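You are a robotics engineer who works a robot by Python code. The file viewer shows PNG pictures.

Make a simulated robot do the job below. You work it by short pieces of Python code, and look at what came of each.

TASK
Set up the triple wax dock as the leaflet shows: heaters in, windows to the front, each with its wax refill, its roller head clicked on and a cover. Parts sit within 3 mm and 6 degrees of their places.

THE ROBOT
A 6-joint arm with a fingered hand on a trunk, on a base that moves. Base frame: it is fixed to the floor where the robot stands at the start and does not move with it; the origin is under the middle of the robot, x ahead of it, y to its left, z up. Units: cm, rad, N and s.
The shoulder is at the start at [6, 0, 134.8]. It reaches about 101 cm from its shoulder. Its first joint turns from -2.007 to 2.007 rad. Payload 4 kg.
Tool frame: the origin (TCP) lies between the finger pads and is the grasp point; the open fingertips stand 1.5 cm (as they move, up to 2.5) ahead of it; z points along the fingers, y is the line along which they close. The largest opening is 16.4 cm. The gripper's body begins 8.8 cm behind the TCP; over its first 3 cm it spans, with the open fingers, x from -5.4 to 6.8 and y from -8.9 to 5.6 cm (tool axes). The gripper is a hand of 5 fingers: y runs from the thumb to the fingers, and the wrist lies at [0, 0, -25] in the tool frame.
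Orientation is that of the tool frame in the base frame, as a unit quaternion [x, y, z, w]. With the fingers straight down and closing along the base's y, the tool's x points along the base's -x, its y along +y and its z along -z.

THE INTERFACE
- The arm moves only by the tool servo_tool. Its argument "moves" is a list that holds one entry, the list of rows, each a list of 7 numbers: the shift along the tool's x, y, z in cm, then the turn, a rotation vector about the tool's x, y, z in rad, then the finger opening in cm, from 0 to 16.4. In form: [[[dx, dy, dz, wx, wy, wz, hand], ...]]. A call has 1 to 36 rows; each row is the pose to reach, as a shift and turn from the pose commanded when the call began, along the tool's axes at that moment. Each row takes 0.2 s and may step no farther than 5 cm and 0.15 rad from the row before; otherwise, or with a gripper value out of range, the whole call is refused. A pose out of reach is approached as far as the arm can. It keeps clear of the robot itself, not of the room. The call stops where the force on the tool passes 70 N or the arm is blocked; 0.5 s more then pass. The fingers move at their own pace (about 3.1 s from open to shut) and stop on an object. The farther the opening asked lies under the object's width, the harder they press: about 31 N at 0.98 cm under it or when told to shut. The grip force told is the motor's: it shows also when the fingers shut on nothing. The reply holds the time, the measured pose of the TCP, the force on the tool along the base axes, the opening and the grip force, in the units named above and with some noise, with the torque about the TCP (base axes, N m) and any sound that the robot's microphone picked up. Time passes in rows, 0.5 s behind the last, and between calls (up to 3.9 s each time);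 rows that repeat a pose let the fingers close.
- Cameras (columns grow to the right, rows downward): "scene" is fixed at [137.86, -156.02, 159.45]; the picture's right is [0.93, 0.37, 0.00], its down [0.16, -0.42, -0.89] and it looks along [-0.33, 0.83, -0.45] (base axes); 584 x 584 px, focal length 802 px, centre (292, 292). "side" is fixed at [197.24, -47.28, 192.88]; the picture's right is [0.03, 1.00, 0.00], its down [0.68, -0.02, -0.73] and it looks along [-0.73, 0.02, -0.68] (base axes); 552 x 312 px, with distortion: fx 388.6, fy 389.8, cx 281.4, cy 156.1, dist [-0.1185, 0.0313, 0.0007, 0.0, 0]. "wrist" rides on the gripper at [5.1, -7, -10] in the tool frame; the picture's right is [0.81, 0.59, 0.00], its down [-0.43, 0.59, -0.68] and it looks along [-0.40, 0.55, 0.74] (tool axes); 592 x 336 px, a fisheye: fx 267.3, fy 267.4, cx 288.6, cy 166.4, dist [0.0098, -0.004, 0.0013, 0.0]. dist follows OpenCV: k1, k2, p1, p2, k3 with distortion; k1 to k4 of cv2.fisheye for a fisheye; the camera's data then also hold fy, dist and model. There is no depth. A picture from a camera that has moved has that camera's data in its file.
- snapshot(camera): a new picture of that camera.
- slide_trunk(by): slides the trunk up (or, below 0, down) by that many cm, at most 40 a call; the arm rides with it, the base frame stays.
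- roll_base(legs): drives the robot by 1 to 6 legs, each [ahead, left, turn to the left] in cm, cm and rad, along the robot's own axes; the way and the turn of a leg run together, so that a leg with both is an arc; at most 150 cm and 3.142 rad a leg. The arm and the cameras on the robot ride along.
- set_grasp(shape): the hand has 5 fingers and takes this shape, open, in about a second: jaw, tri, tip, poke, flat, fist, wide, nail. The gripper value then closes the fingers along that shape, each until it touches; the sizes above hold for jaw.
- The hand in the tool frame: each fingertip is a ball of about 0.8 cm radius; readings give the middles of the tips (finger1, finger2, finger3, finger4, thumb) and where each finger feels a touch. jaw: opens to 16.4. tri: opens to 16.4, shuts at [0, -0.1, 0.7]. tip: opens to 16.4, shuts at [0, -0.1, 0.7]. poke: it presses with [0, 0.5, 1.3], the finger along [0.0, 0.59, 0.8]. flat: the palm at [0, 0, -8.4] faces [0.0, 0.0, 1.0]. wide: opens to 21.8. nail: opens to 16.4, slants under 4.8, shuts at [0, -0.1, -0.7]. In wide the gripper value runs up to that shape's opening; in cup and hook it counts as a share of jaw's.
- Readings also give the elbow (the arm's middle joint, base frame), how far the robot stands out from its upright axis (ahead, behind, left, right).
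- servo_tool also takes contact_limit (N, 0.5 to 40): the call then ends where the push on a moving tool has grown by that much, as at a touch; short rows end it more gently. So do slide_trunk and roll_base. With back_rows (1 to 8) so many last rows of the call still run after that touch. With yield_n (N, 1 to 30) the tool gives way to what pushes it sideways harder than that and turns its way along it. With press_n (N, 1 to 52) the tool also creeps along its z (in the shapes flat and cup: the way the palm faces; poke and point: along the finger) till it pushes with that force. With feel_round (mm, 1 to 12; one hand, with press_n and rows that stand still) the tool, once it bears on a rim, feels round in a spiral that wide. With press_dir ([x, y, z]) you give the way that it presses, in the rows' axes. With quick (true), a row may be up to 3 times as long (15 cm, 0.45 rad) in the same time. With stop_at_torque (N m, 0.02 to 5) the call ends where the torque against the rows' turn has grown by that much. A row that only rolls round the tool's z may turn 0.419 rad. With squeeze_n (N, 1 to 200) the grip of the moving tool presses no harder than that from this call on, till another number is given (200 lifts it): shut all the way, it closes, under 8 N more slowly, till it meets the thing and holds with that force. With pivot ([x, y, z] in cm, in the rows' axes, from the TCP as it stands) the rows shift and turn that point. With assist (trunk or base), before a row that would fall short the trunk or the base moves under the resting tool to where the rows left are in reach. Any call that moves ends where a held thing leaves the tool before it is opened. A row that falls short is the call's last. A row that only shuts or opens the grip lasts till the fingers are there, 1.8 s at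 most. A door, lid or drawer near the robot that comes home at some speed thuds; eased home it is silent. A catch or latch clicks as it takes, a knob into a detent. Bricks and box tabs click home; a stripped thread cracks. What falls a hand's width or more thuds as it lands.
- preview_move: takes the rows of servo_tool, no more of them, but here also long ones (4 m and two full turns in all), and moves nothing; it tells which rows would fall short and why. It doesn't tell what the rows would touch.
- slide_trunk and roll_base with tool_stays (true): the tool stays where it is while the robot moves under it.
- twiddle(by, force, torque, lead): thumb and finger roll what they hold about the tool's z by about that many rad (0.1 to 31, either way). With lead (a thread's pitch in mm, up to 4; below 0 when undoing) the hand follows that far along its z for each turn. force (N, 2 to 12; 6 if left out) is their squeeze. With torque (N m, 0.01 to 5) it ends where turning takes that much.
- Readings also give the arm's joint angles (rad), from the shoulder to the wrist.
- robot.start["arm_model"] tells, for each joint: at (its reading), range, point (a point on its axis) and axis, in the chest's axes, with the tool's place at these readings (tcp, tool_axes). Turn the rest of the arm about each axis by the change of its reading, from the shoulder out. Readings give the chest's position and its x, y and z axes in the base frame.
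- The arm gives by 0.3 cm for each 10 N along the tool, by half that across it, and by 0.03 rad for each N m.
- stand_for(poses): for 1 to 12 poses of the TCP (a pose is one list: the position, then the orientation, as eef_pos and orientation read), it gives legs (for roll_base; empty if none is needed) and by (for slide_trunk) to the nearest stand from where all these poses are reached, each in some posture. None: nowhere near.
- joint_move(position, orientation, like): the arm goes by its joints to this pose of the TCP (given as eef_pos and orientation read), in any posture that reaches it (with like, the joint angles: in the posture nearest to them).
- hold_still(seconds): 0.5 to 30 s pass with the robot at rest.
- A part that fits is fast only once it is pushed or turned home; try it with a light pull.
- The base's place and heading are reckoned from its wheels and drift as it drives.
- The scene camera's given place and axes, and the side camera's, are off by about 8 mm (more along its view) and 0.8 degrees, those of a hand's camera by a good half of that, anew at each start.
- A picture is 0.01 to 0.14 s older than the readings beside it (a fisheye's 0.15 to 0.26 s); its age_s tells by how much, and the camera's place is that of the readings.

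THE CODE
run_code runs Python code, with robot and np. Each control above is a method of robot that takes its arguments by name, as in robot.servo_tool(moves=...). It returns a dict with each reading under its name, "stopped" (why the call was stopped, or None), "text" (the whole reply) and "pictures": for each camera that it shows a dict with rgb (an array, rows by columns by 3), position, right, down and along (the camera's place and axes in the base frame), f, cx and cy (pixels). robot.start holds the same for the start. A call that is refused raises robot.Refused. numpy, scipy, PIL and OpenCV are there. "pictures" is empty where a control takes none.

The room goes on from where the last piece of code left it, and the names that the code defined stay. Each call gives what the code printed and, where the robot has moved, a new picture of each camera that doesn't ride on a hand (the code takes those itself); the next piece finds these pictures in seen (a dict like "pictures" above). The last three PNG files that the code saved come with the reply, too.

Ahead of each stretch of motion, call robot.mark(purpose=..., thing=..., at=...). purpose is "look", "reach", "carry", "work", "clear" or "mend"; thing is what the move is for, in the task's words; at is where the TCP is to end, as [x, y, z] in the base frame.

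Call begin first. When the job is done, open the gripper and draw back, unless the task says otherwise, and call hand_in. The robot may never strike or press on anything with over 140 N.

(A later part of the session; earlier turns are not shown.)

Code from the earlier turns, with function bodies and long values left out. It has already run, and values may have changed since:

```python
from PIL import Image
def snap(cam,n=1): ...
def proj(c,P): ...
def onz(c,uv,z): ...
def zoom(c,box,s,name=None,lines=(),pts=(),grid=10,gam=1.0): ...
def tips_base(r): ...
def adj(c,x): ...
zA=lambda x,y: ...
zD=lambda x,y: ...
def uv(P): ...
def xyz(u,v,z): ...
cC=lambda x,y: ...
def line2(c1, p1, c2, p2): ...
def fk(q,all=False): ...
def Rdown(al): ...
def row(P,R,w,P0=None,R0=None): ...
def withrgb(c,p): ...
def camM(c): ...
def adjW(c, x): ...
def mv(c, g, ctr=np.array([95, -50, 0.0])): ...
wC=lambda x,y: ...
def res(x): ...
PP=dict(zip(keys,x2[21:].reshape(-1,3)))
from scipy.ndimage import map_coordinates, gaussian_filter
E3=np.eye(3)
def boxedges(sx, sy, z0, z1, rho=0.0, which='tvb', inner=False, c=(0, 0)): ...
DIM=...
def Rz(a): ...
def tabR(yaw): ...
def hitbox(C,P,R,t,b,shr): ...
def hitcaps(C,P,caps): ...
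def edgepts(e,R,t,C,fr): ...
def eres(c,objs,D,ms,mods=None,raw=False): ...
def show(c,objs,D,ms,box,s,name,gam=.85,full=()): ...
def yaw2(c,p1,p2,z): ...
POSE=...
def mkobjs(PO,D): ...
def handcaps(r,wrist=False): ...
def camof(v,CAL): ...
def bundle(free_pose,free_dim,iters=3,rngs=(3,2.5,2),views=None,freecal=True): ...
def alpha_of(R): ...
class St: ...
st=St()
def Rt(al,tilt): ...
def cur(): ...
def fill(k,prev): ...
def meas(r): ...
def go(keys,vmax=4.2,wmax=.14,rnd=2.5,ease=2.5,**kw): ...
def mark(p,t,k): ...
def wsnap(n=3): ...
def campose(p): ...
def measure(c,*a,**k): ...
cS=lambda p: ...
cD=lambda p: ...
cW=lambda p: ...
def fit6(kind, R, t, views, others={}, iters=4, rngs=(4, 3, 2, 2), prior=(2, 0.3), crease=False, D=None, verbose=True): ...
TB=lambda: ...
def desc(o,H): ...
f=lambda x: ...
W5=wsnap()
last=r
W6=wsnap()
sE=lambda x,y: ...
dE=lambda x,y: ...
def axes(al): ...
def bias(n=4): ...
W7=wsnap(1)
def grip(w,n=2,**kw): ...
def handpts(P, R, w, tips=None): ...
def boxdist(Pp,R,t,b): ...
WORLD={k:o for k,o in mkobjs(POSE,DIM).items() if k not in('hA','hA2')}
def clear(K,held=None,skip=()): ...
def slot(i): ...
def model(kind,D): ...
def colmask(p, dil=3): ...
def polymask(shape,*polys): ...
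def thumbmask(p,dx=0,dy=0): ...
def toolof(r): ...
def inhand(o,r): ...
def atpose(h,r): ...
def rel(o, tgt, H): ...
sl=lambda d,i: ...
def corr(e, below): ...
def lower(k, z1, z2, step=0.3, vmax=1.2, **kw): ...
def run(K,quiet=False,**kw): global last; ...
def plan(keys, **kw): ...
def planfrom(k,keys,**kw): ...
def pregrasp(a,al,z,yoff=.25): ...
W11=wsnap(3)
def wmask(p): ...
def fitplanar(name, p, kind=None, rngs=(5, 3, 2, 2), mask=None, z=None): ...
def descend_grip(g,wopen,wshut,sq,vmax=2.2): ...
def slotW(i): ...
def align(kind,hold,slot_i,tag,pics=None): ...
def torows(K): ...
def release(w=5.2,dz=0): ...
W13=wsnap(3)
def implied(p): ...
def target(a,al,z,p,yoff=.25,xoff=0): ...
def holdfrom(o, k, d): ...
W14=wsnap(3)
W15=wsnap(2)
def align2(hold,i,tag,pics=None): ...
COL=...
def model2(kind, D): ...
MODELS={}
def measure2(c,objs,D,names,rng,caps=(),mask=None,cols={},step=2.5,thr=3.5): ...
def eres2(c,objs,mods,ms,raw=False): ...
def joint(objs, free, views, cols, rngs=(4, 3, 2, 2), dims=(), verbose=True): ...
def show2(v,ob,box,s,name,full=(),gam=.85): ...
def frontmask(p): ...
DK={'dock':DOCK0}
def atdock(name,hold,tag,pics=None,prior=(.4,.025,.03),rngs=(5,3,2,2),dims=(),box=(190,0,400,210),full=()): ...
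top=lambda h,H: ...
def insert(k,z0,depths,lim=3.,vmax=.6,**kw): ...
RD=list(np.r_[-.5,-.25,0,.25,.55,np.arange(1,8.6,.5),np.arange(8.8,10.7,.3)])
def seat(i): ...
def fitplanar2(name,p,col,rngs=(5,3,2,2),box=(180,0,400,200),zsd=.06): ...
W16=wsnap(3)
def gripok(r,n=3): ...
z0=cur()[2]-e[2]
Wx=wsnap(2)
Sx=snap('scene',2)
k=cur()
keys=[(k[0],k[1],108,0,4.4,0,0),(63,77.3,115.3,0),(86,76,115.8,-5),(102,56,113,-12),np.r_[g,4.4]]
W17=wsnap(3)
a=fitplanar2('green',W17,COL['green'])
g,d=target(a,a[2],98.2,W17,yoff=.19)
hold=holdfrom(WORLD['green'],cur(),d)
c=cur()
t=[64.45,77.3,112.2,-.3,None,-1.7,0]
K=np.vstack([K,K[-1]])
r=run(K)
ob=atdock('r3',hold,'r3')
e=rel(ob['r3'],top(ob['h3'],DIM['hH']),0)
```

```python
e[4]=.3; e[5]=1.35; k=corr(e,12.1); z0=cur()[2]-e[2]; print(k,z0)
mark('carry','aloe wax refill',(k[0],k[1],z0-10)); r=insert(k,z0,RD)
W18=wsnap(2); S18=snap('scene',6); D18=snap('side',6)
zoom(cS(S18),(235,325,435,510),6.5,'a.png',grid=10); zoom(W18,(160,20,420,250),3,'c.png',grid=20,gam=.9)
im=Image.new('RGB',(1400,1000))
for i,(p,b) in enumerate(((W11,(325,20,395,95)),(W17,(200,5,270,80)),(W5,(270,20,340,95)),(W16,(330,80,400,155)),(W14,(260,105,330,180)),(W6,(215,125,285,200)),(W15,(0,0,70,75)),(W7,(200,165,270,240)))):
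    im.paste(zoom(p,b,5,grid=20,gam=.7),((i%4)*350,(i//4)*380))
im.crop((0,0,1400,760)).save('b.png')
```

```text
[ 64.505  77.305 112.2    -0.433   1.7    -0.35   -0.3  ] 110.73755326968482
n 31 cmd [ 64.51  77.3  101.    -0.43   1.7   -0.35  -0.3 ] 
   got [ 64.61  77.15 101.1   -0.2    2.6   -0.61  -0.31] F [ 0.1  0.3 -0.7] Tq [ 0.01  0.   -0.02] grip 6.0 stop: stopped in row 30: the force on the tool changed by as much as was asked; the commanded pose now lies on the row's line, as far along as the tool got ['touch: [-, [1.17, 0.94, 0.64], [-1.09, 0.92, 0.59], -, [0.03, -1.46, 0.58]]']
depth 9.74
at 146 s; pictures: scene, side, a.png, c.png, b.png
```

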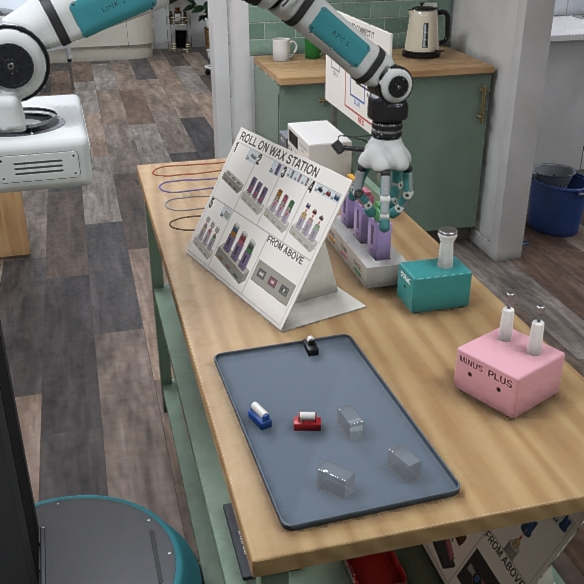

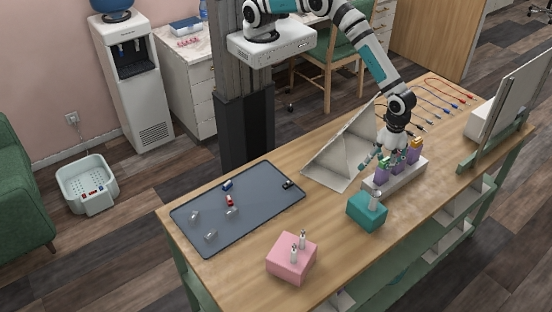

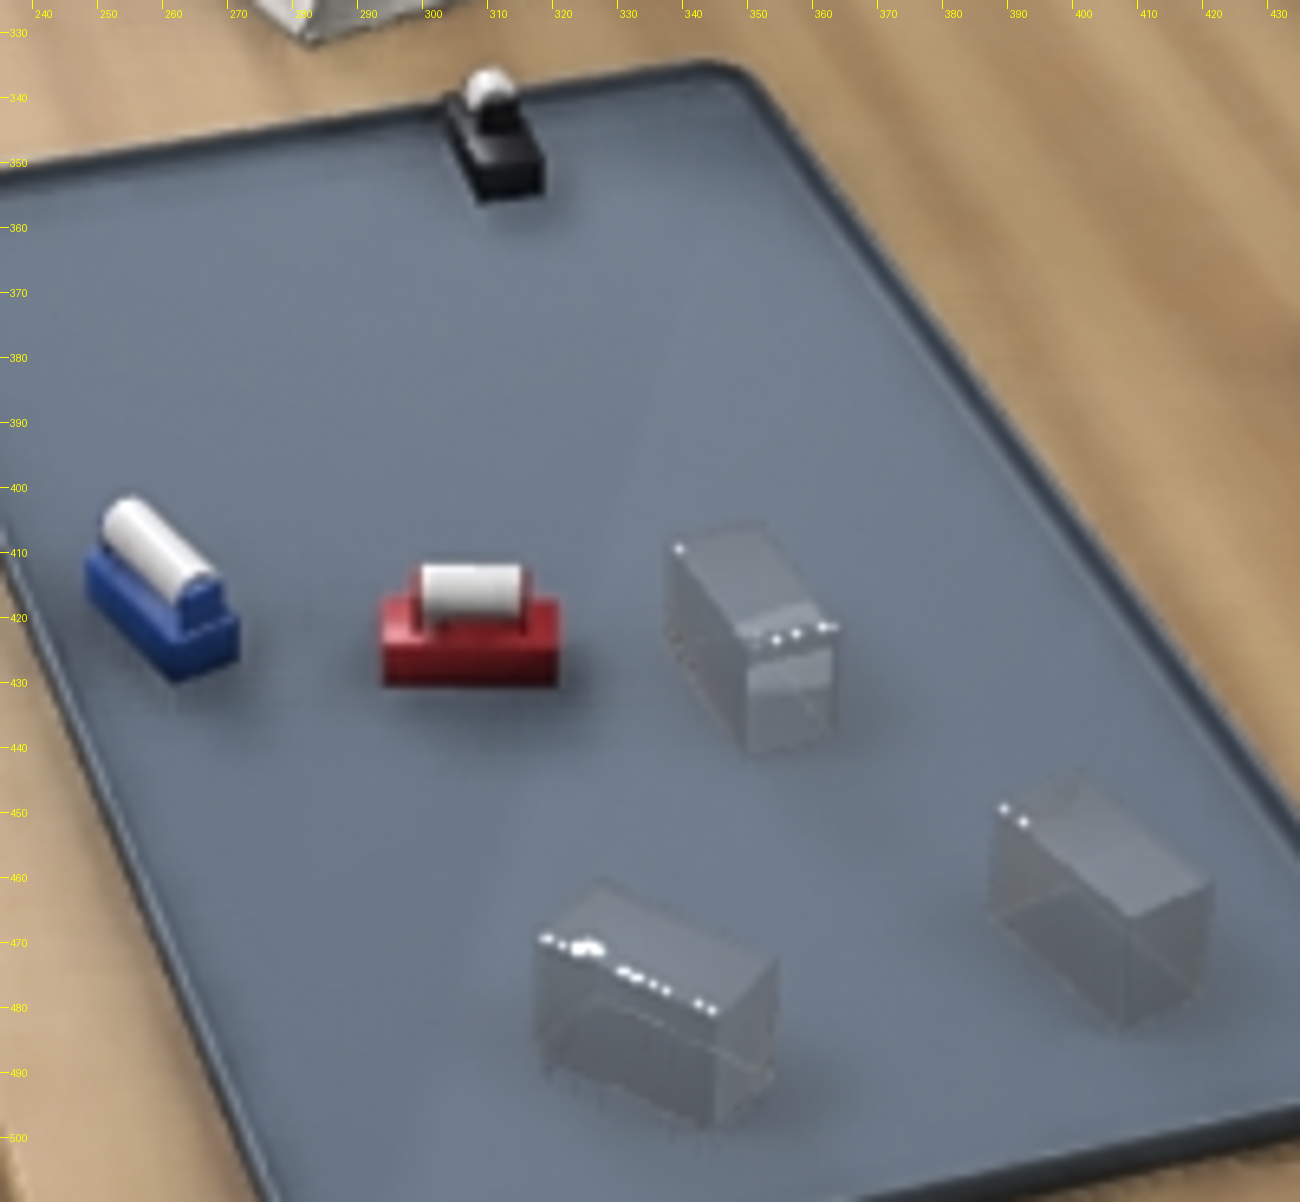

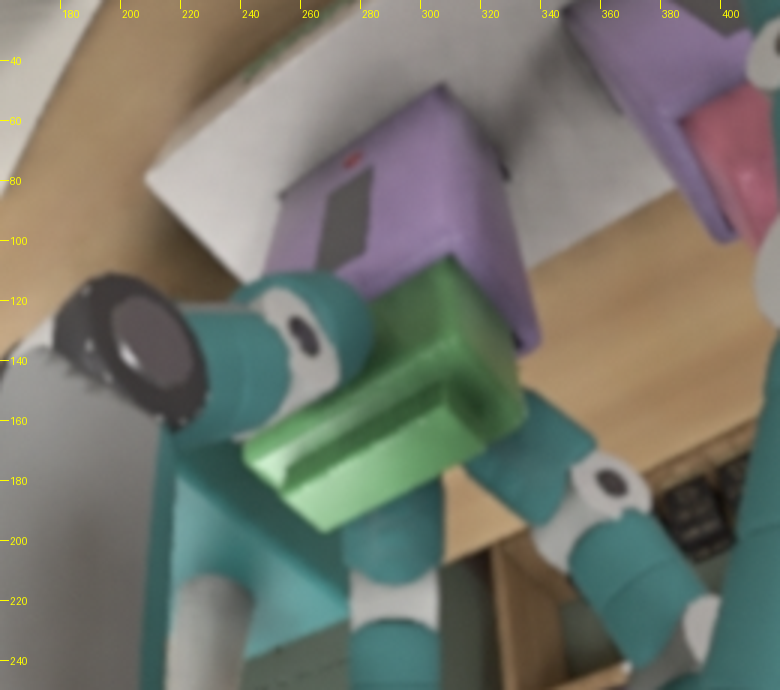

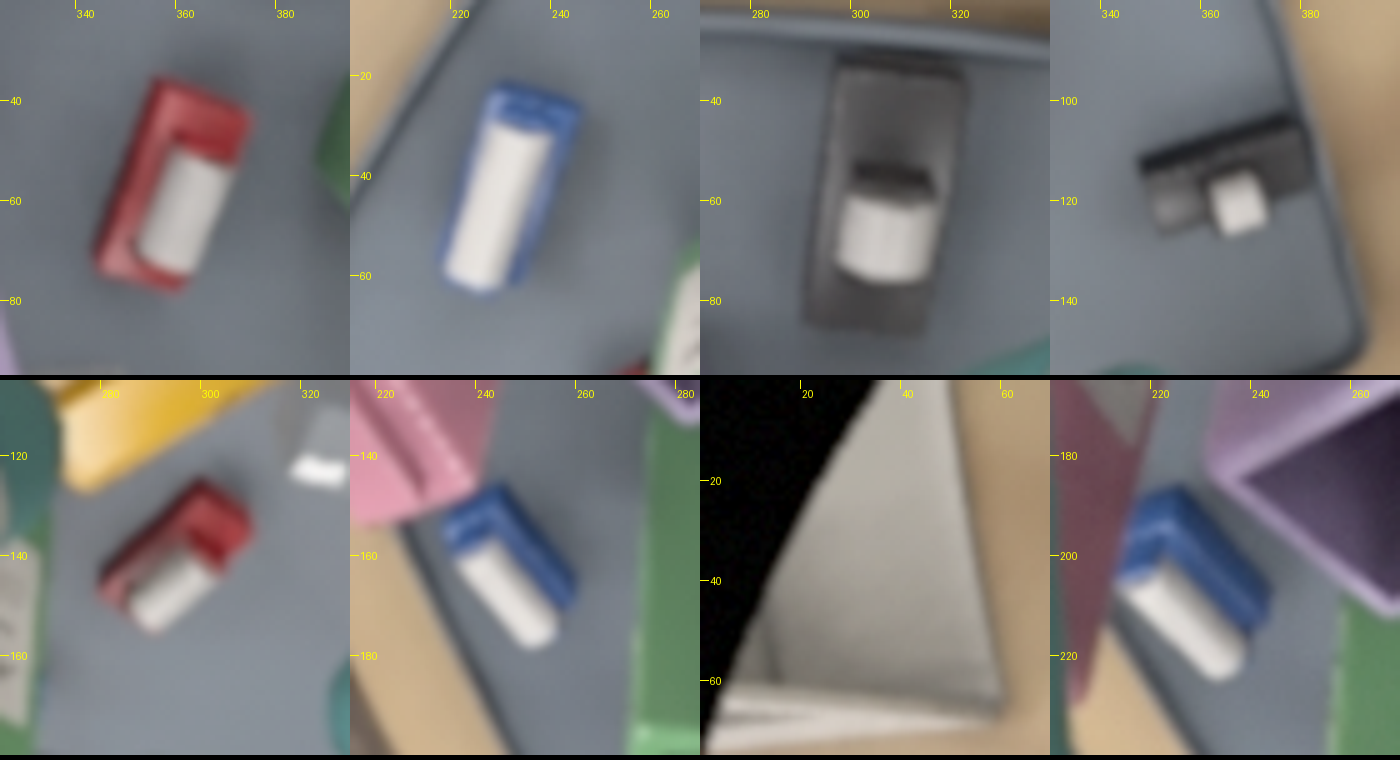

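```python
for k_ in('h1','h2','h3','r1','r2'): DK[k_]=ob[k_]
seat(3)
_edgepts=edgepts
def edgepts(e,R,t,C,fr):
    if e[5]==5:   # side of a roller
        A=R@e[0]+t; B=R@e[1]+t; d=(B-A)/np.linalg.norm(B-A); v=C-(A+B)/2; n=np.cross(d,v); n/=np.linalg.norm(n)
        return A+np.outer(fr,B-A)+e[4]*n*e[2][1],d
    return _edgepts(e,R,t,C,fr)
DIM.update(bL=4.15,bW=1.8,bH=1.15,oR=.6,oZ=1.8,oLb=3.4,oLr=2.2,oLk=1.0,cL=4.55,cW=2.3,cH=2.8)
def headmodel(key):
    def m(D):
        e=boxedges(D['bL'],D['bW'],0,D['bH'],.08,'tvb',0); h=D[key]/2; A=np.array
        for s in(1,-1): e.append((A([-h,0,D['oZ']]),A([h,0,D['oZ']]),s*E3[1],E3[2],D['oR'],5))
        return e,[(D['bL'],D['bW'],0,D['bH']),(D[key]+.4,1.1,D['bH'],D['oZ']+.45)]
    return m
MODELS.update(blue=headmodel('oLb'),red=headmodel('oLr'),black=headmodel('oLk'))
MODELS['cover']=lambda D:(boxedges(D['cL'],D['cW'],0,D['cH'],.03,'tvb',0),[])
import types
src_ok=True
_m2=measure2
def measure2(c,objs,D,names,rng,caps=(),mask=None,cols={},step=2.5,thr=3.5):
    img=gaussian_filter(((c['rgb']/255.)**2.2*255*2.2).astype(np.float32),(.5,.5,0)); C=c['position']; out=[]; Hh,Ww=img.shape[:2]
    mods={k:model2(o[0],D) for k,o in objs.items()}
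    for nm in names:
        kind,R,t=objs[nm]; col=cols.get(nm); th_=1.2 if kind=='cover' else thr
        if col is not None: cv=np.array(col,float); cv=cv/cv.mean()-1; cv/=np.linalg.norm(cv)
        for ei,e in enumerate(mods[nm][0]):
            v=C-(R@((e[0]+e[1])/2)+t); v/=np.linalg.norm(v); f1,f2=(R@e[2])@v,(R@e[3])@v; ty=int(e[5]); sil=f1*f2<0
            if ty in(1,2):
                if f2<.12: continue
            elif ty in(4,5): pass
            else:
                if max(f1,f2)<.03: continue
                if not sil and ty!=3: continue
            P,d=edgepts(e,R,t,C,np.array([0,1.]))
            if ((P-C)@c['along']).min()<.5: continue
            q=proj(c,P); L=np.linalg.norm(q[1]-q[0])
            if L<5: continue
            n=max(2,int((L-3.6)/step)+1); fr=np.linspace(1.8/L,1-1.8/L,n); P,d=edgepts(e,R,t,C,fr)
            q=proj(c,P); tg=proj(c,P+.01*d)-q; tg/=np.linalg.norm(tg,axis=1,keepdims=True); nr=np.stack([-tg[:,1],tg[:,0]],1)
            ov=R@e[2] if ty in(1,2) else (P.mean(0)-t-R@((e[0]+e[1])/2)) if ty==5 else (R@(e[2]*abs(f2)+e[3]*abs(f1)))
            nr*=np.sign(((proj(c,P+.02*ov)-q)*nr).sum(1)+1e-12)[:,None]
            ok=(q[:,0]>4)&(q[:,0]<Ww-4)&(q[:,1]>4)&(q[:,1]<Hh-4)
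            if c.get('model')=='fisheye': ok&=np.hypot(q[:,0]-c['cx'],q[:,1]-c['cy'])<280
            pxs=np.linalg.norm(P-C,axis=1).mean()/c['f']; Pn=P+(C-P)/np.linalg.norm(C-P,axis=1,keepdims=True)*.45
            for k,(kk,R2,t2) in objs.items():
                for bi,b in enumerate(mods[k][1]):
                    if k==nm and ty==5: continue
                    near=(boxdist(P,R2,t2,b)<.6)&(not(k==nm and bi==1 and kk in('blue','red','black')))
                    ok&=~np.where(near,hitbox(C,Pn,R2,t2,b,.12),hitbox(C,P,R2,t2,b,-min(2*pxs,.3)))
            if len(caps): ok&=~hitcaps(C,P,caps)
            if mask is not None: ok&=~mask[np.clip(q[:,1].astype(int),0,Hh-1),np.clip(q[:,0].astype(int),0,Ww-1)]
            if ok.sum()<1: continue
            fr,q,nr,tg=fr[ok],q[ok],nr[ok],tg[ok]; s=np.arange(-rng-1.5,rng+1.51,.25); prof=0
            for a in(-1,0,1):
                X=q[:,None,:]+s[None,:,None]*nr[:,None,:]+a*tg[:,None,:]-.5
                prof=prof+np.stack([map_coordinates(img[...,k],[X[...,1],X[...,0]],order=1,mode='nearest') for k in range(3)],-1)/3
            G=prof[:,4:]-prof[:,:-4]; sg=s[2:-2]; pol=None
            if ty==1: Gm=np.maximum(G.mean(2),0)
            elif ty in(2,5): Gm=np.maximum(-G.min(2)*(G.mean(2)<0),0)
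            elif kind=='black' and sil: Gm=np.maximum(G.mean(2),0)
            else:
                Gm=np.linalg.norm(G,axis=2)/1.73
                if col is not None and sil and ty==0:
                    pg=np.maximum(prof,1e-3)**(1/2.2); sim=(pg/pg.mean(2,keepdims=True)-1)@cv; sp=np.pad(sim,((0,0),(3,3)),'edge'); pol=sp[:,:-10]-sp[:,10:]
            F=[];Q=[];N=[];Wt=[]
            for i in range(len(fr)):
                gm=Gm[i]; pk=[j for j in range(2,len(gm)-2) if gm[j]>=gm[j-1] and gm[j]>gm[j+1] and gm[j]>th_ and (pol is None or pol[i,j]>.02)]
                if not pk: continue
                j=max(pk,key=lambda j:(gm[j]**.5 if pol is None else pol[i,j])*np.exp(-.5*(sg[j]/(.7*rng))**2))
                lo,hi=max(j-3,0),min(j+4,len(gm)); pf=np.polyfit(sg[lo:hi]-sg[j],gm[lo:hi],2); off=sg[j]+(np.clip(-pf[1]/2/pf[0],-.4,.4) if pf[0]<0 else 0)
                F.append(fr[i]);Q.append(q[i]+off*nr[i]);N.append(nr[i]);Wt.append(min(1,gm[j]/(4.3*th_))*(.5 if ty==3 and not sil else 1))
            if F: out.append((nm,ei,np.array(F),np.array(Q),np.array(N),np.array(Wt)/max(1,(len(F)/6)**.5)))
    return out
POSE['black']=[90.3,54.7,.5]; POSE['cov1']=[126.2,48.2,38]; POSE['cov2']=[125.4,58.2,17]; POSE['cov3']=[114.6,54.2,7]
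o_=mkobjs(POSE,DIM); hs=['blue','red','black']; cv_=['cov1','cov2','cov3']
ob={k:(k,)+o_[k][1:] for k in hs}; ob.update({k:o_[k] for k in cv_}); cols={k:COL[k] for k in hs}
def wv(p,names,mask=None): return dict(c=cW(p),names=names,mask=frontmask(p) if mask is None else mask,sd=(.1,.002))
vs=[dict(c=cS(S18),names=hs+cv_),dict(c=cD(D18),names=hs+cv_),wv(W11,['red','cov1']),wv(W17,['blue']),wv(W5,['black']),wv(W16,['black']),wv(W14,['red','cov3']),wv(W13,['cov1','cov2']),wv(W6,['blue','cov3'],np.zeros((336,592),bool))]
ob=joint(ob,{k:(np.array([.3,.3,.02]),.001,.05) for k in hs+cv_},vs,cols,rngs=(4,3,2,2),dims=('bL','bW','bH','oR','oZ','cL','cW','cH')); TRAY=ob
show2(vs[0],ob,(235,325,435,510),6.5,'a.png')
im=Image.new('RGB',(1400,840))
for i,(j,b) in enumerate(((2,(325,20,395,95)),(3,(200,5,270,80)),(4,(270,20,340,95)),(5,(330,80,400,155)),(6,(260,105,330,180)),(2,(180,25,250,100)),(7,(340,0,410,75)),(6,(305,85,375,160)))):
    im.paste(show2(vs[j],ob,b,5,None,gam=.7),((i%4)*350,(i//4)*380))
im.crop((0,0,1400,760)).save('b.png')
```

```text
res [(177, 0.19), (61, 0.32), (70, 0.18), (37, 0.21), (49, 0.47), (26, 0.23), (71, 0.52), (40, 0.35), (66, 0.29)]
  blue bottom [108.55  41.62  86.14]   yaw 17.33 lean(u,v) [-0.  0.] sd [0.03 0.01 0.02] [0.1 0.1 0.4]
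  red bottom [111.81  48.14  86.18]   yaw 73.48 lean(u,v) [-0. -0.] sd [0.02 0.02 0.02] [0.1 0.1 0.5]
  black bottom [90.25 54.76 86.15]   yaw -0.47 lean(u,v) [0. 0.] sd [0.05 0.02 0.02] [0.1 0.1 0.5]
  cov1 bottom [125.91  48.07  86.17]   yaw 40.00 lean(u,v) [-0.   -0.01] sd [0.02 0.01 0.02] [0.1 0.1 0.4]
  cov2 bottom [125.01  58.11  86.19]   yaw 17.25 lean(u,v) [0.01 0.01] sd [0.02 0.01 0.02] [0.1 0.1 0.4]
  cov3 bottom [114.47  53.96  86.17]   yaw 6.16 lean(u,v) [ 0.   -0.01] sd [0.02 0.01 0.02] [0.1 0.1 0.4]
{'bL': (4.056, 0.023), 'bW': (1.861, 0.019), 'bH': (1.308, 0.034), 'oR': (0.527, 0.006), 'oZ': (2.192, 0.021), 'cL': (4.545, 0.017), 'cW': (2.199, 0.014), 'cH': (2.814, 0.018)}
at 146 s; pictures: a.png, b.png
```

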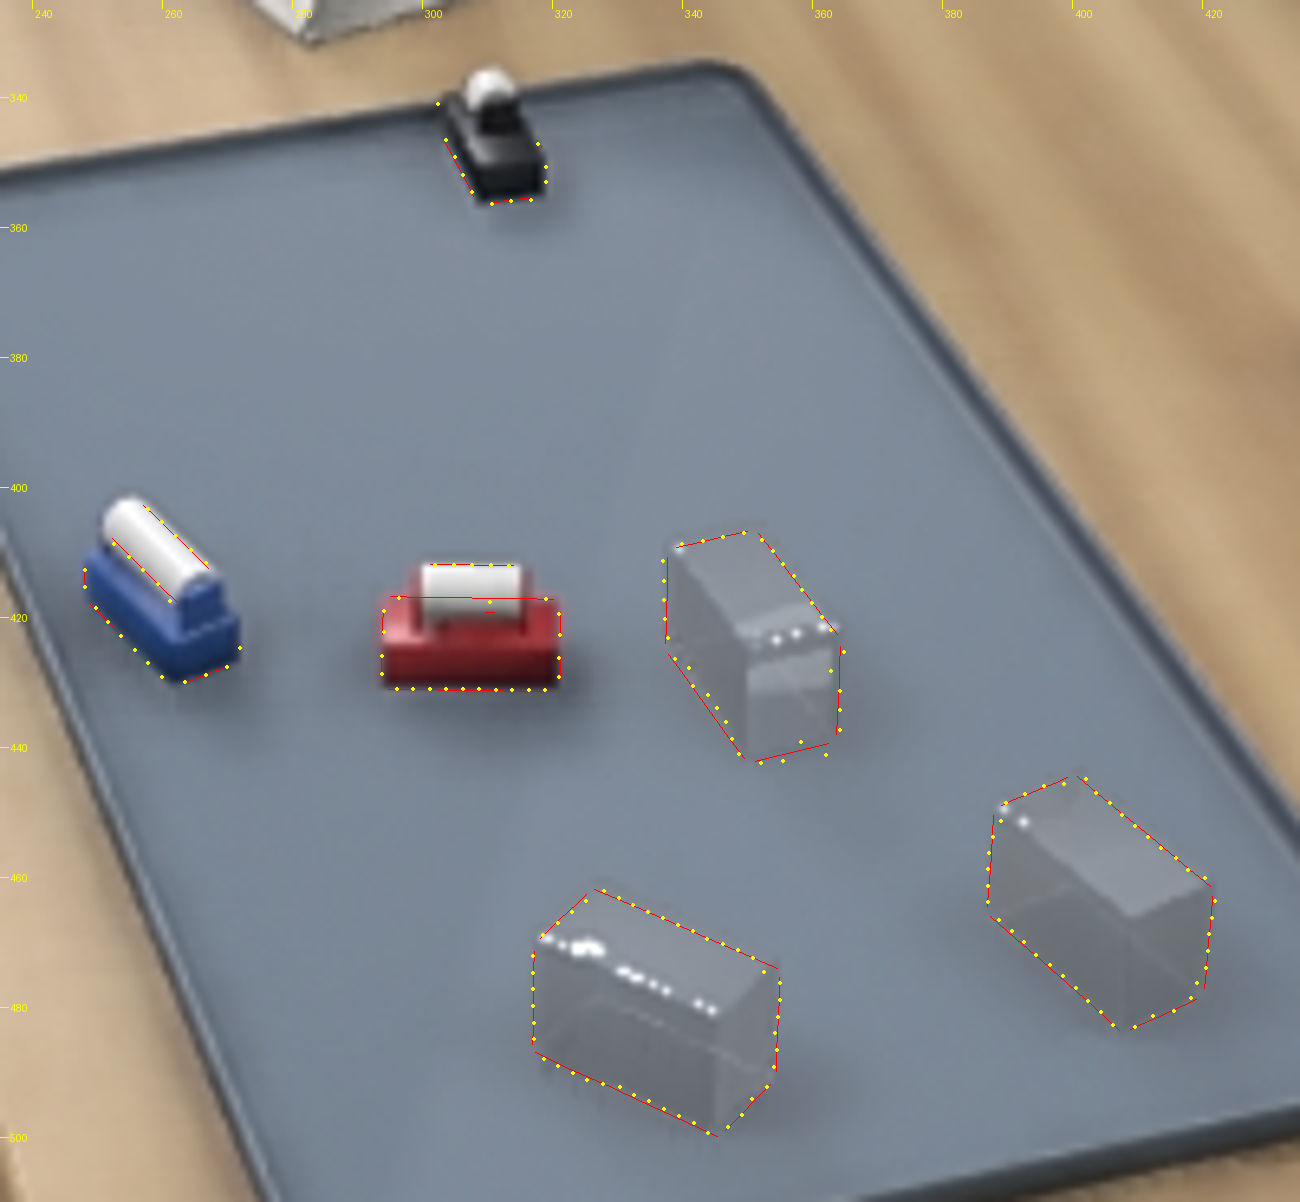

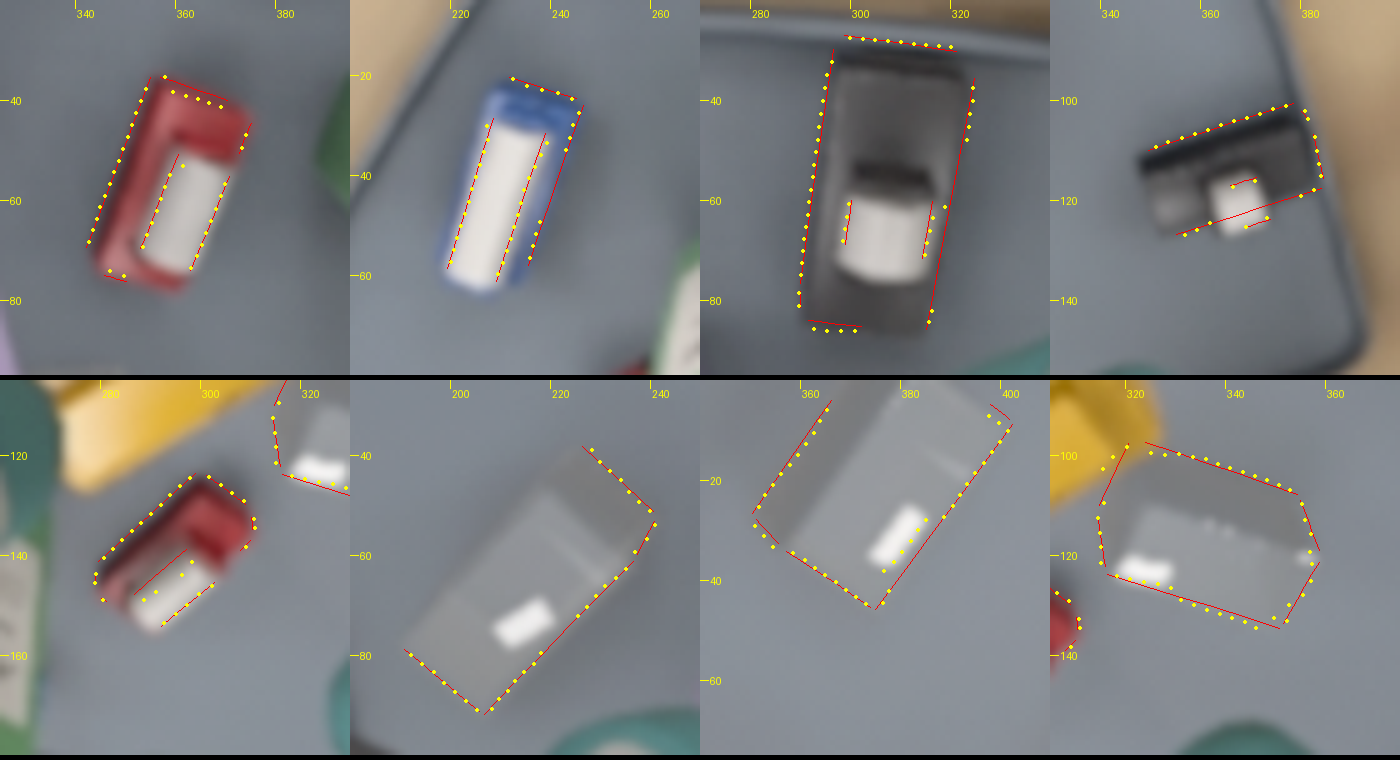

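```python
DIM.update(bL=4.0,bW=1.8,bH=1.3,oR=.55,oZ=2.12)
_model1=model
def model(kind,D): return model2(kind,D) if kind in('blue','red','black') else _model1(kind,D)
for k_ in hs+cv_:
    WORLD[k_]=TRAY[k_]; Rl=TB().T@TRAY[k_][1]; POSE[k_]=list(uv(TRAY[k_][2])[:2])+[np.degrees(np.arctan2(Rl[1,0],Rl[0,0]))]
def tryg(nm,al,z,w0,w1,skip=()):
    g=pregrasp(POSE[nm],al,z,.17); old=(st.P,st.al,st.w,st.tilt); st.P=xyz(g[0],g[1],z+7); st.al=np.radians(al); st.w=w0; st.tilt=np.zeros(2)
    print(nm,round(al),end=' '); clear(np.array([np.r_[g,w0,0,0],np.r_[g,w1,0,0]]),skip=(nm,)+tuple(skip)); st.P,st.al,st.w,st.tilt=old
for nm,sk in (('blue',()),('red',('blue',)),('black',('blue','red'))):
    for al in (POSE[nm][2],POSE[nm][2]-180): tryg(nm,al,87.65,3.6,2.0,sk)
for nm,sk in (('cov1',()),('cov2',()),('cov3',())):
    for al in (POSE[nm][2],POSE[nm][2]-180): tryg(nm,al,88.8,4.0,2.4,tuple(hs))
```

```text
blue 17 clearance {('hand', 'red'): (0.4, [108.0, 42.0, 88.0]), ('hand', 'red+'): (0.6, [108.0, 42.0, 88.0])}
blue -163 clearance {('hand', 'red'): (2.3, [109.0, 42.0, 88.0]), ('hand', 'red+'): (2.8, [109.0, 42.0, 88.0])}
red 73 clearance {('hand', 'cov3'): (-0.4, [112.0, 48.0, 88.0])}
red -107 clearance {('hand', 'cov3'): (1.4, [112.0, 48.0, 88.0])}
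black 0 clearance {('hand', 'leaflet'): (-1.4, [90.0, 55.0, 88.0])}
black -180 clearance {('hand', 'leaflet'): (-0.7, [90.0, 55.0, 95.0])}
cov1 40 clearance {('hand', 'cov2'): (3.3, [126.0, 48.0, 89.0])}
cov1 -140 clearance {('hand', 'cov2'): (2.9, [126.0, 48.0, 89.0])}
cov2 17 clearance {('hand', 'cov3'): (-0.4, [125.0, 58.0, 89.0]), ('hand', 'cov1'): (3.0, [125.0, 58.0, 89.0])}
cov2 -163 clearance {('hand', 'cov3'): (2.0, [125.0, 58.0, 89.0])}
cov3 6 clearance {('hand', 'cov1'): (1.2, [114.0, 54.0, 89.0]), ('hand', 'cov2'): (3.2, [114.0, 54.0, 89.0])}
cov3 -174 clearance {('hand', 'cov2'): (-1.4, [114.0, 54.0, 89.0])}
at 146 s; pictures: none, as the robot has not moved
```

```python
k=cur(); k[4]=3.9
g=pregrasp(POSE['blue'],POSE['blue'][2]-180,94.5,.17)
keys=[(k[0],k[1],108,0,3.9,0,0),(70,77.3,115.5,-12),(88,75,115.8,-60),(105,52,106,-135),np.r_[g,3.9]]
K=planfrom(k,keys,vmax=4.3,rnd=4); K=np.vstack([K,K[-1]]); print(len(K)); clear(np.vstack([k,K]),skip=('r3',))
release(3.9); THING='roller head'; mark('reach','blue roller head',(g[0],g[1],87.7)); r=run(K)
W19=wsnap(3); a=fitplanar2('blue',W19,COL['blue'],box=(220,0,380,160),zsd=.1)
S19=snap('scene',6); D19=snap('side',6); R19=last; zoom(cS(S19),(320,160,420,290),8,'b.png')
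```

```text
27
clearance {('hand', 'h2'): (1.2, [65.0, 77.0, 101.0]), ('hand', 'h3'): (0.5, [65.0, 77.0, 101.0]), ('hand', 'r2'): (0.4, [65.0, 77.0, 101.0]), ('hand', 'r2+'): (0.9, [65.0, 77.0, 101.0])}
n 1 cmd [ 64.51  77.3  101.    -0.43   3.9   -0.35  -0.3 ] 
   got [ 64.65  77.2  101.13  -0.2    4.05  -0.61  -0.31] F [-0.5  0.3 -0.9] Tq [-0.01  0.01 -0.02] grip 0.0 stop: None ['mean force: [-0.11, 0.67, -0.04]']
n 27 cmd [ 108.54   41.57   94.5  -162.67    3.9     0.      0.  ] 
   got [ 108.84   41.58   94.54 -162.51    4.05   -0.04    0.25] F [-0.   0.1 -0.2] Tq [ 0.01  0.   -0.01] grip 0.0 stop: None []
res [(51, 0.27)]
  blue bottom [108.67  41.63  86.27]   yaw 16.83 lean(u,v) [-0.  0.] sd [0.02 0.05 0.09] [0.  0.  0.6]
shift [0.12 0.01 0.13]
at 153 s; pictures: scene, side, a.png, b.png
```

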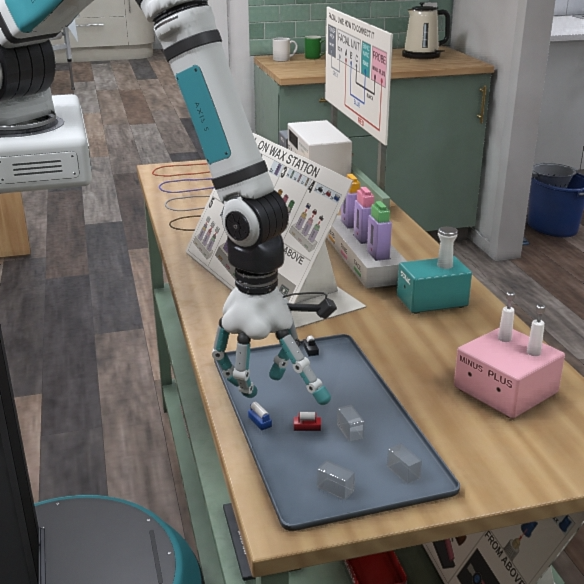

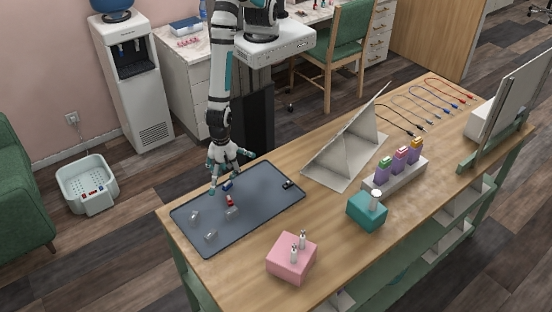

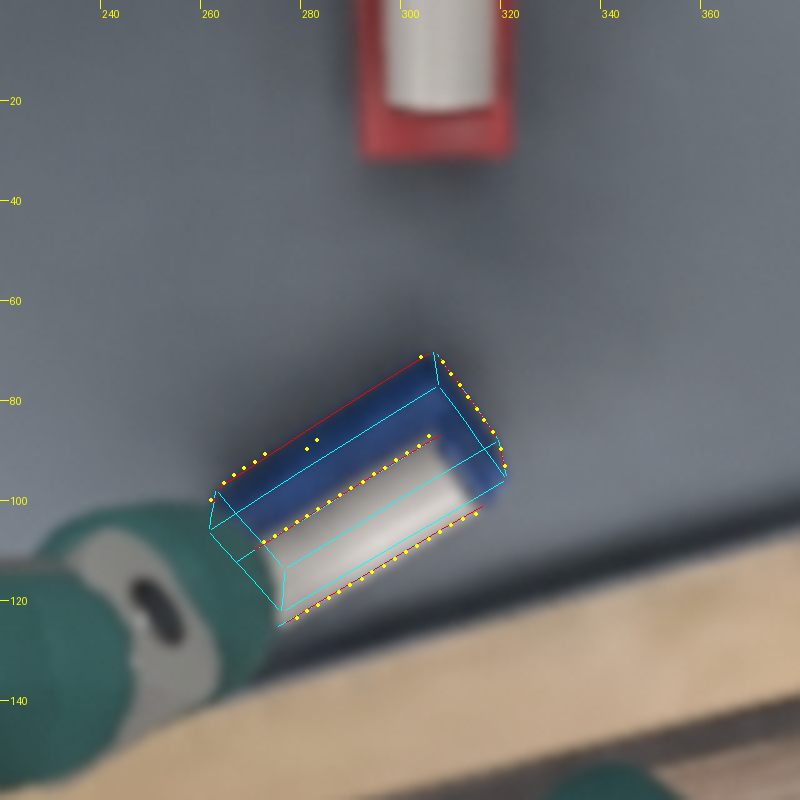

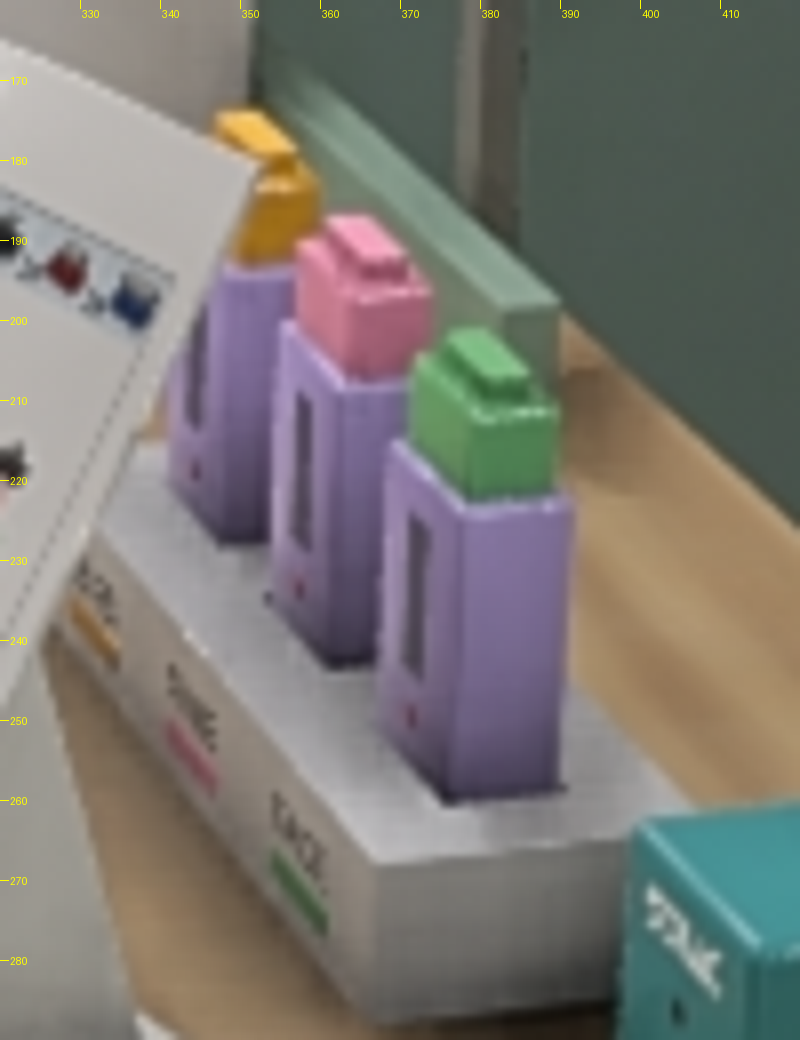

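```python
c=cW(W19); print(uv(onz(c,[(300,133),(340,114),(378,100)],86.15)), uv(onz(c,[(300,138),(340,121),(378,107)],86.55)))
print(uv(PP['trayNW']),uv(PP['traySW']),uv(PP['trayNE']),uv(PP['traySE']))
a[:2]=[108.65,41.62]
g,d=target(a,a[2]-180,87.7,W19,yoff=.16); print(g)
R_=Rdown(np.radians(g[3])); 
for w in(3.9,3.0): 
    r_=(w+1.6)/2; print(w,uv(xyz(*(g[:3]+d[:3]))+R_.apply([[.588*r_,.809*r_,.7],[-.588*r_,.809*r_,.7]])))
```

```text
[[108.177  37.761  86.15 ]
 [111.793  38.578  86.15 ]
 [115.04   38.999  86.15 ]] [[108.1    37.55   86.55 ]
 [111.647  38.191  86.55 ]
 [114.876  38.616  86.55 ]]
[88.314 38.258 86.411] [131.555  39.975  86.471] [87.819 62.428 86.463] [130.7    64.026  86.518]
implied-cmd [ 0.16 -0.17  0.11  0.19 -3.9  -0.15  0.24]
[ 108.541   41.634   87.587 -163.359]
3.9 [[110.883  39.798  87.   ]
 [107.784  38.872  87.   ]]
3.0 [[110.525  40.071  87.   ]
 [107.933  39.297  87.   ]]
at 153 s; pictures: none, as the robot has not moved
```

```python
g[2]=87.6; mark('reach','blue roller head',g)
K=plan([np.r_[g[:2],88.6,g[3],2.9,0,0]],vmax=1.5,ease=1.5); K[:,4]=2.9
D_=np.array([np.r_[g[:2],z,g[3],2.9,0,0] for z in(88.3,88.05,87.8,87.6)])
r=run(np.vstack([K,D_]),contact_limit=2.5); print(r['fingertips'])
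Wx=wsnap(1); Sx=snap('scene',2)
zoom(cS(Sx),(215,360,325,450),10,'b.png',pts=tips_base(last)); zoom(Wx,(200,60,400,240),5,'c.png',grid=20,gam=.8)
```

```text
n 10 cmd [ 108.54   41.63   88.32 -163.36    2.9     0.      0.  ] 
   got [ 108.55   41.4    88.42 -163.13    2.88   -0.32    0.05] F [ 0.2  0.6 -0.1] Tq [ 0.    0.   -0.03] grip 0.2 stop: stopped in row 9: the force on the tool changed by as much as was asked; the commanded pose now lies on the row's line, as far along as the tool got ['touch: [-, -, [-1.17, 2.31, 1.26], -, -]']
[[11.1, -3.58, -1.14], [1.3, 1.82, 0.76], [-1.28, 1.8, 0.53], [-11.33, -3.59, -1.09], [-0.03, -2.22, 0.69]]
at 157 s; pictures: scene, side, b.png, c.png
```

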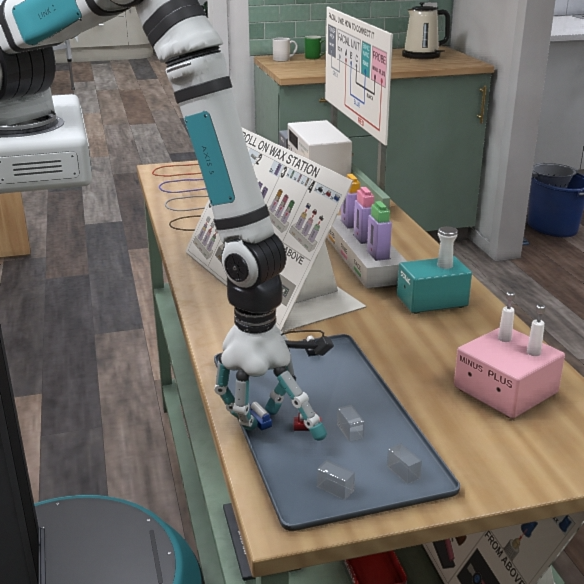

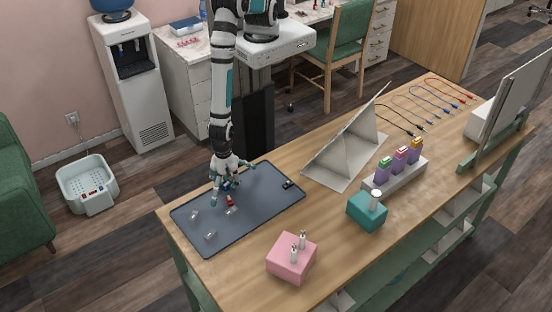

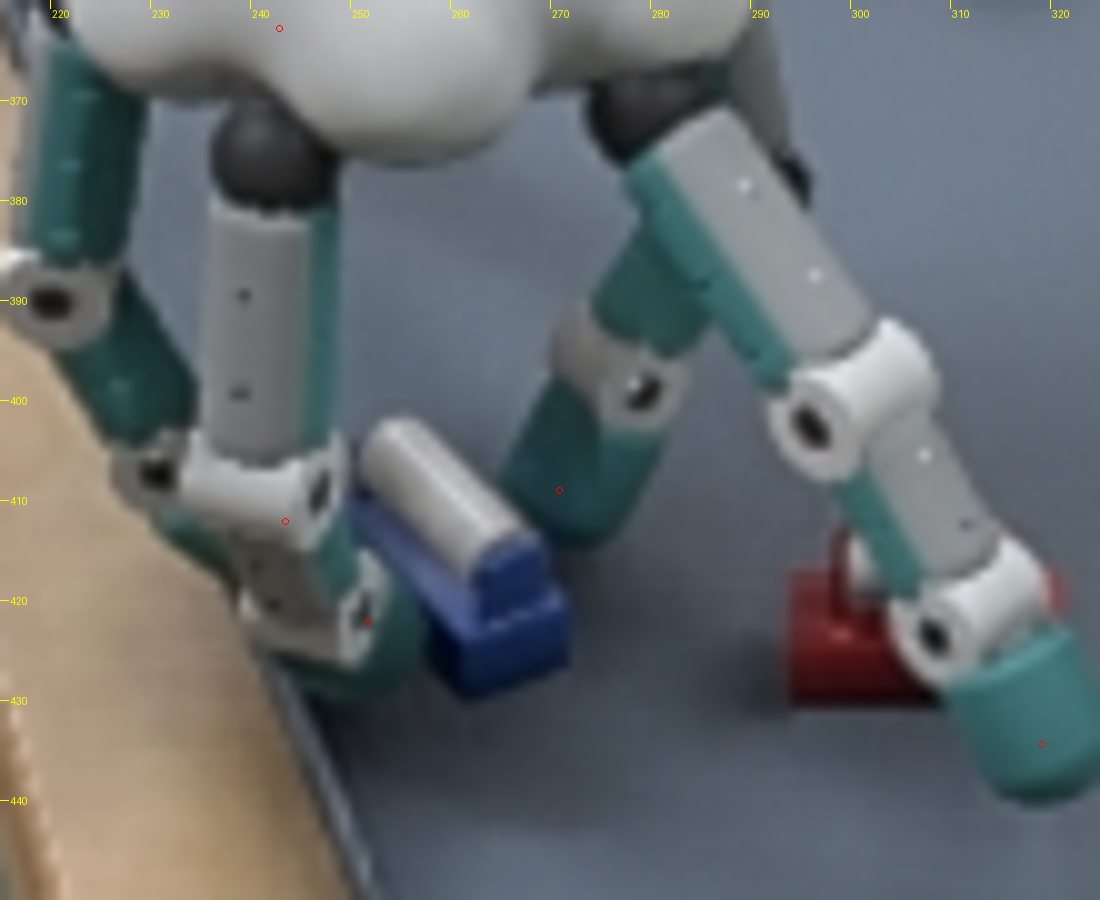

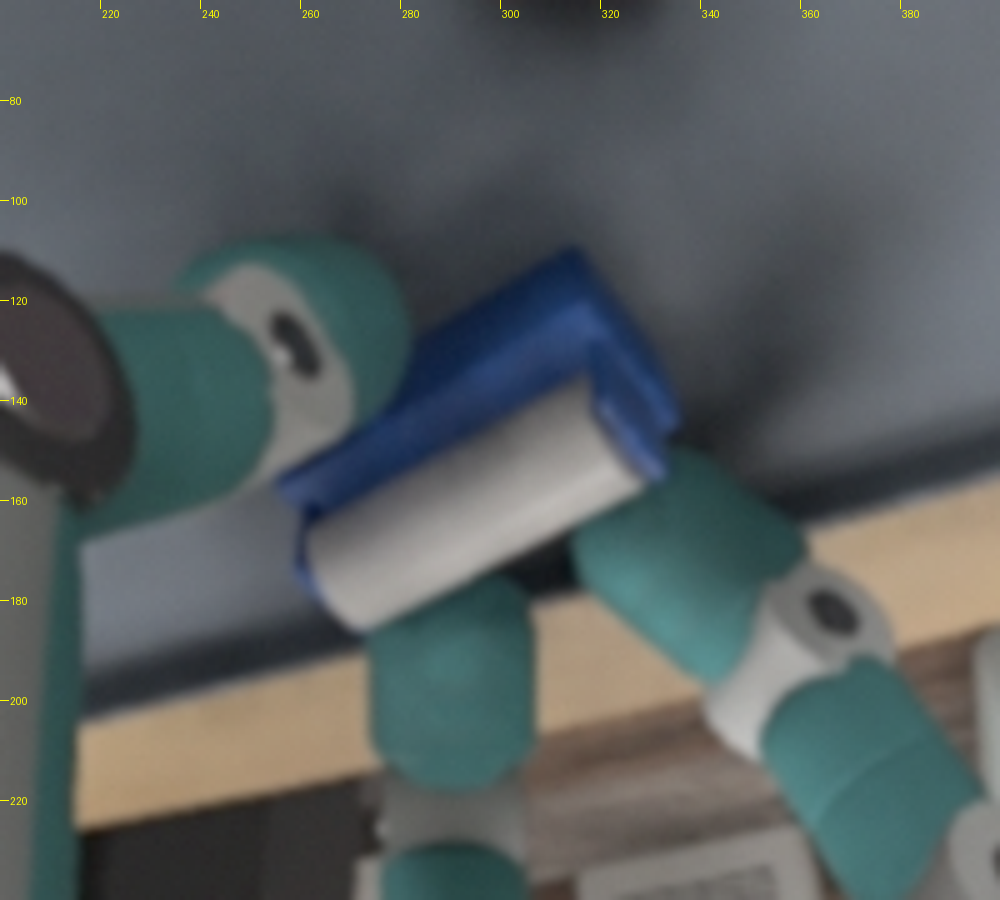

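```python
c=cur(); ex,ey=axes(c[3]); K=[]
for s_,dz in((.2,-.08),(.45,-.27),(.7,-.47),(.95,-.63),(1.15,-.72),(1.2,-.72)):
    k=c.copy(); k[:2]-=s_*ey; k[2]+=dz; K.append(k)
mark('reach','blue roller head',K[-1]); r=run(K,contact_limit=3); print(r['fingertips'])
Wx=wsnap(1); Sx=snap('scene',2)
zoom(cS(Sx),(215,360,325,450),10,'b.png',pts=tips_base(last)); zoom(Wx,(200,60,400,240),5,'c.png',grid=20,gam=.8)
```

```text
n 6 cmd [ 108.26   42.57   87.68 -163.36    2.9     0.      0.  ] 
   got [ 108.22   42.52   88.01 -163.13    2.87   -0.16    0.03] F [-0.2  0.3  3.3] Tq [ 0.05 -0.02  0.  ] grip 0.0 stop: stopped in row 6: the force on the tool changed by as much as was asked; the commanded pose now lies on the row's line, as far along as the tool got ['touch: [-, [1.27, 1.62, 1.65], -, -, [-0.03, -2.38, 1.71]]']
[[11.1, -3.58, -1.14], [1.3, 1.82, 0.76], [-1.28, 1.8, 0.53], [-11.33, -3.59, -1.09], [-0.03, -2.22, 0.69]]
at 159 s; pictures: scene, side, b.png, c.png
```

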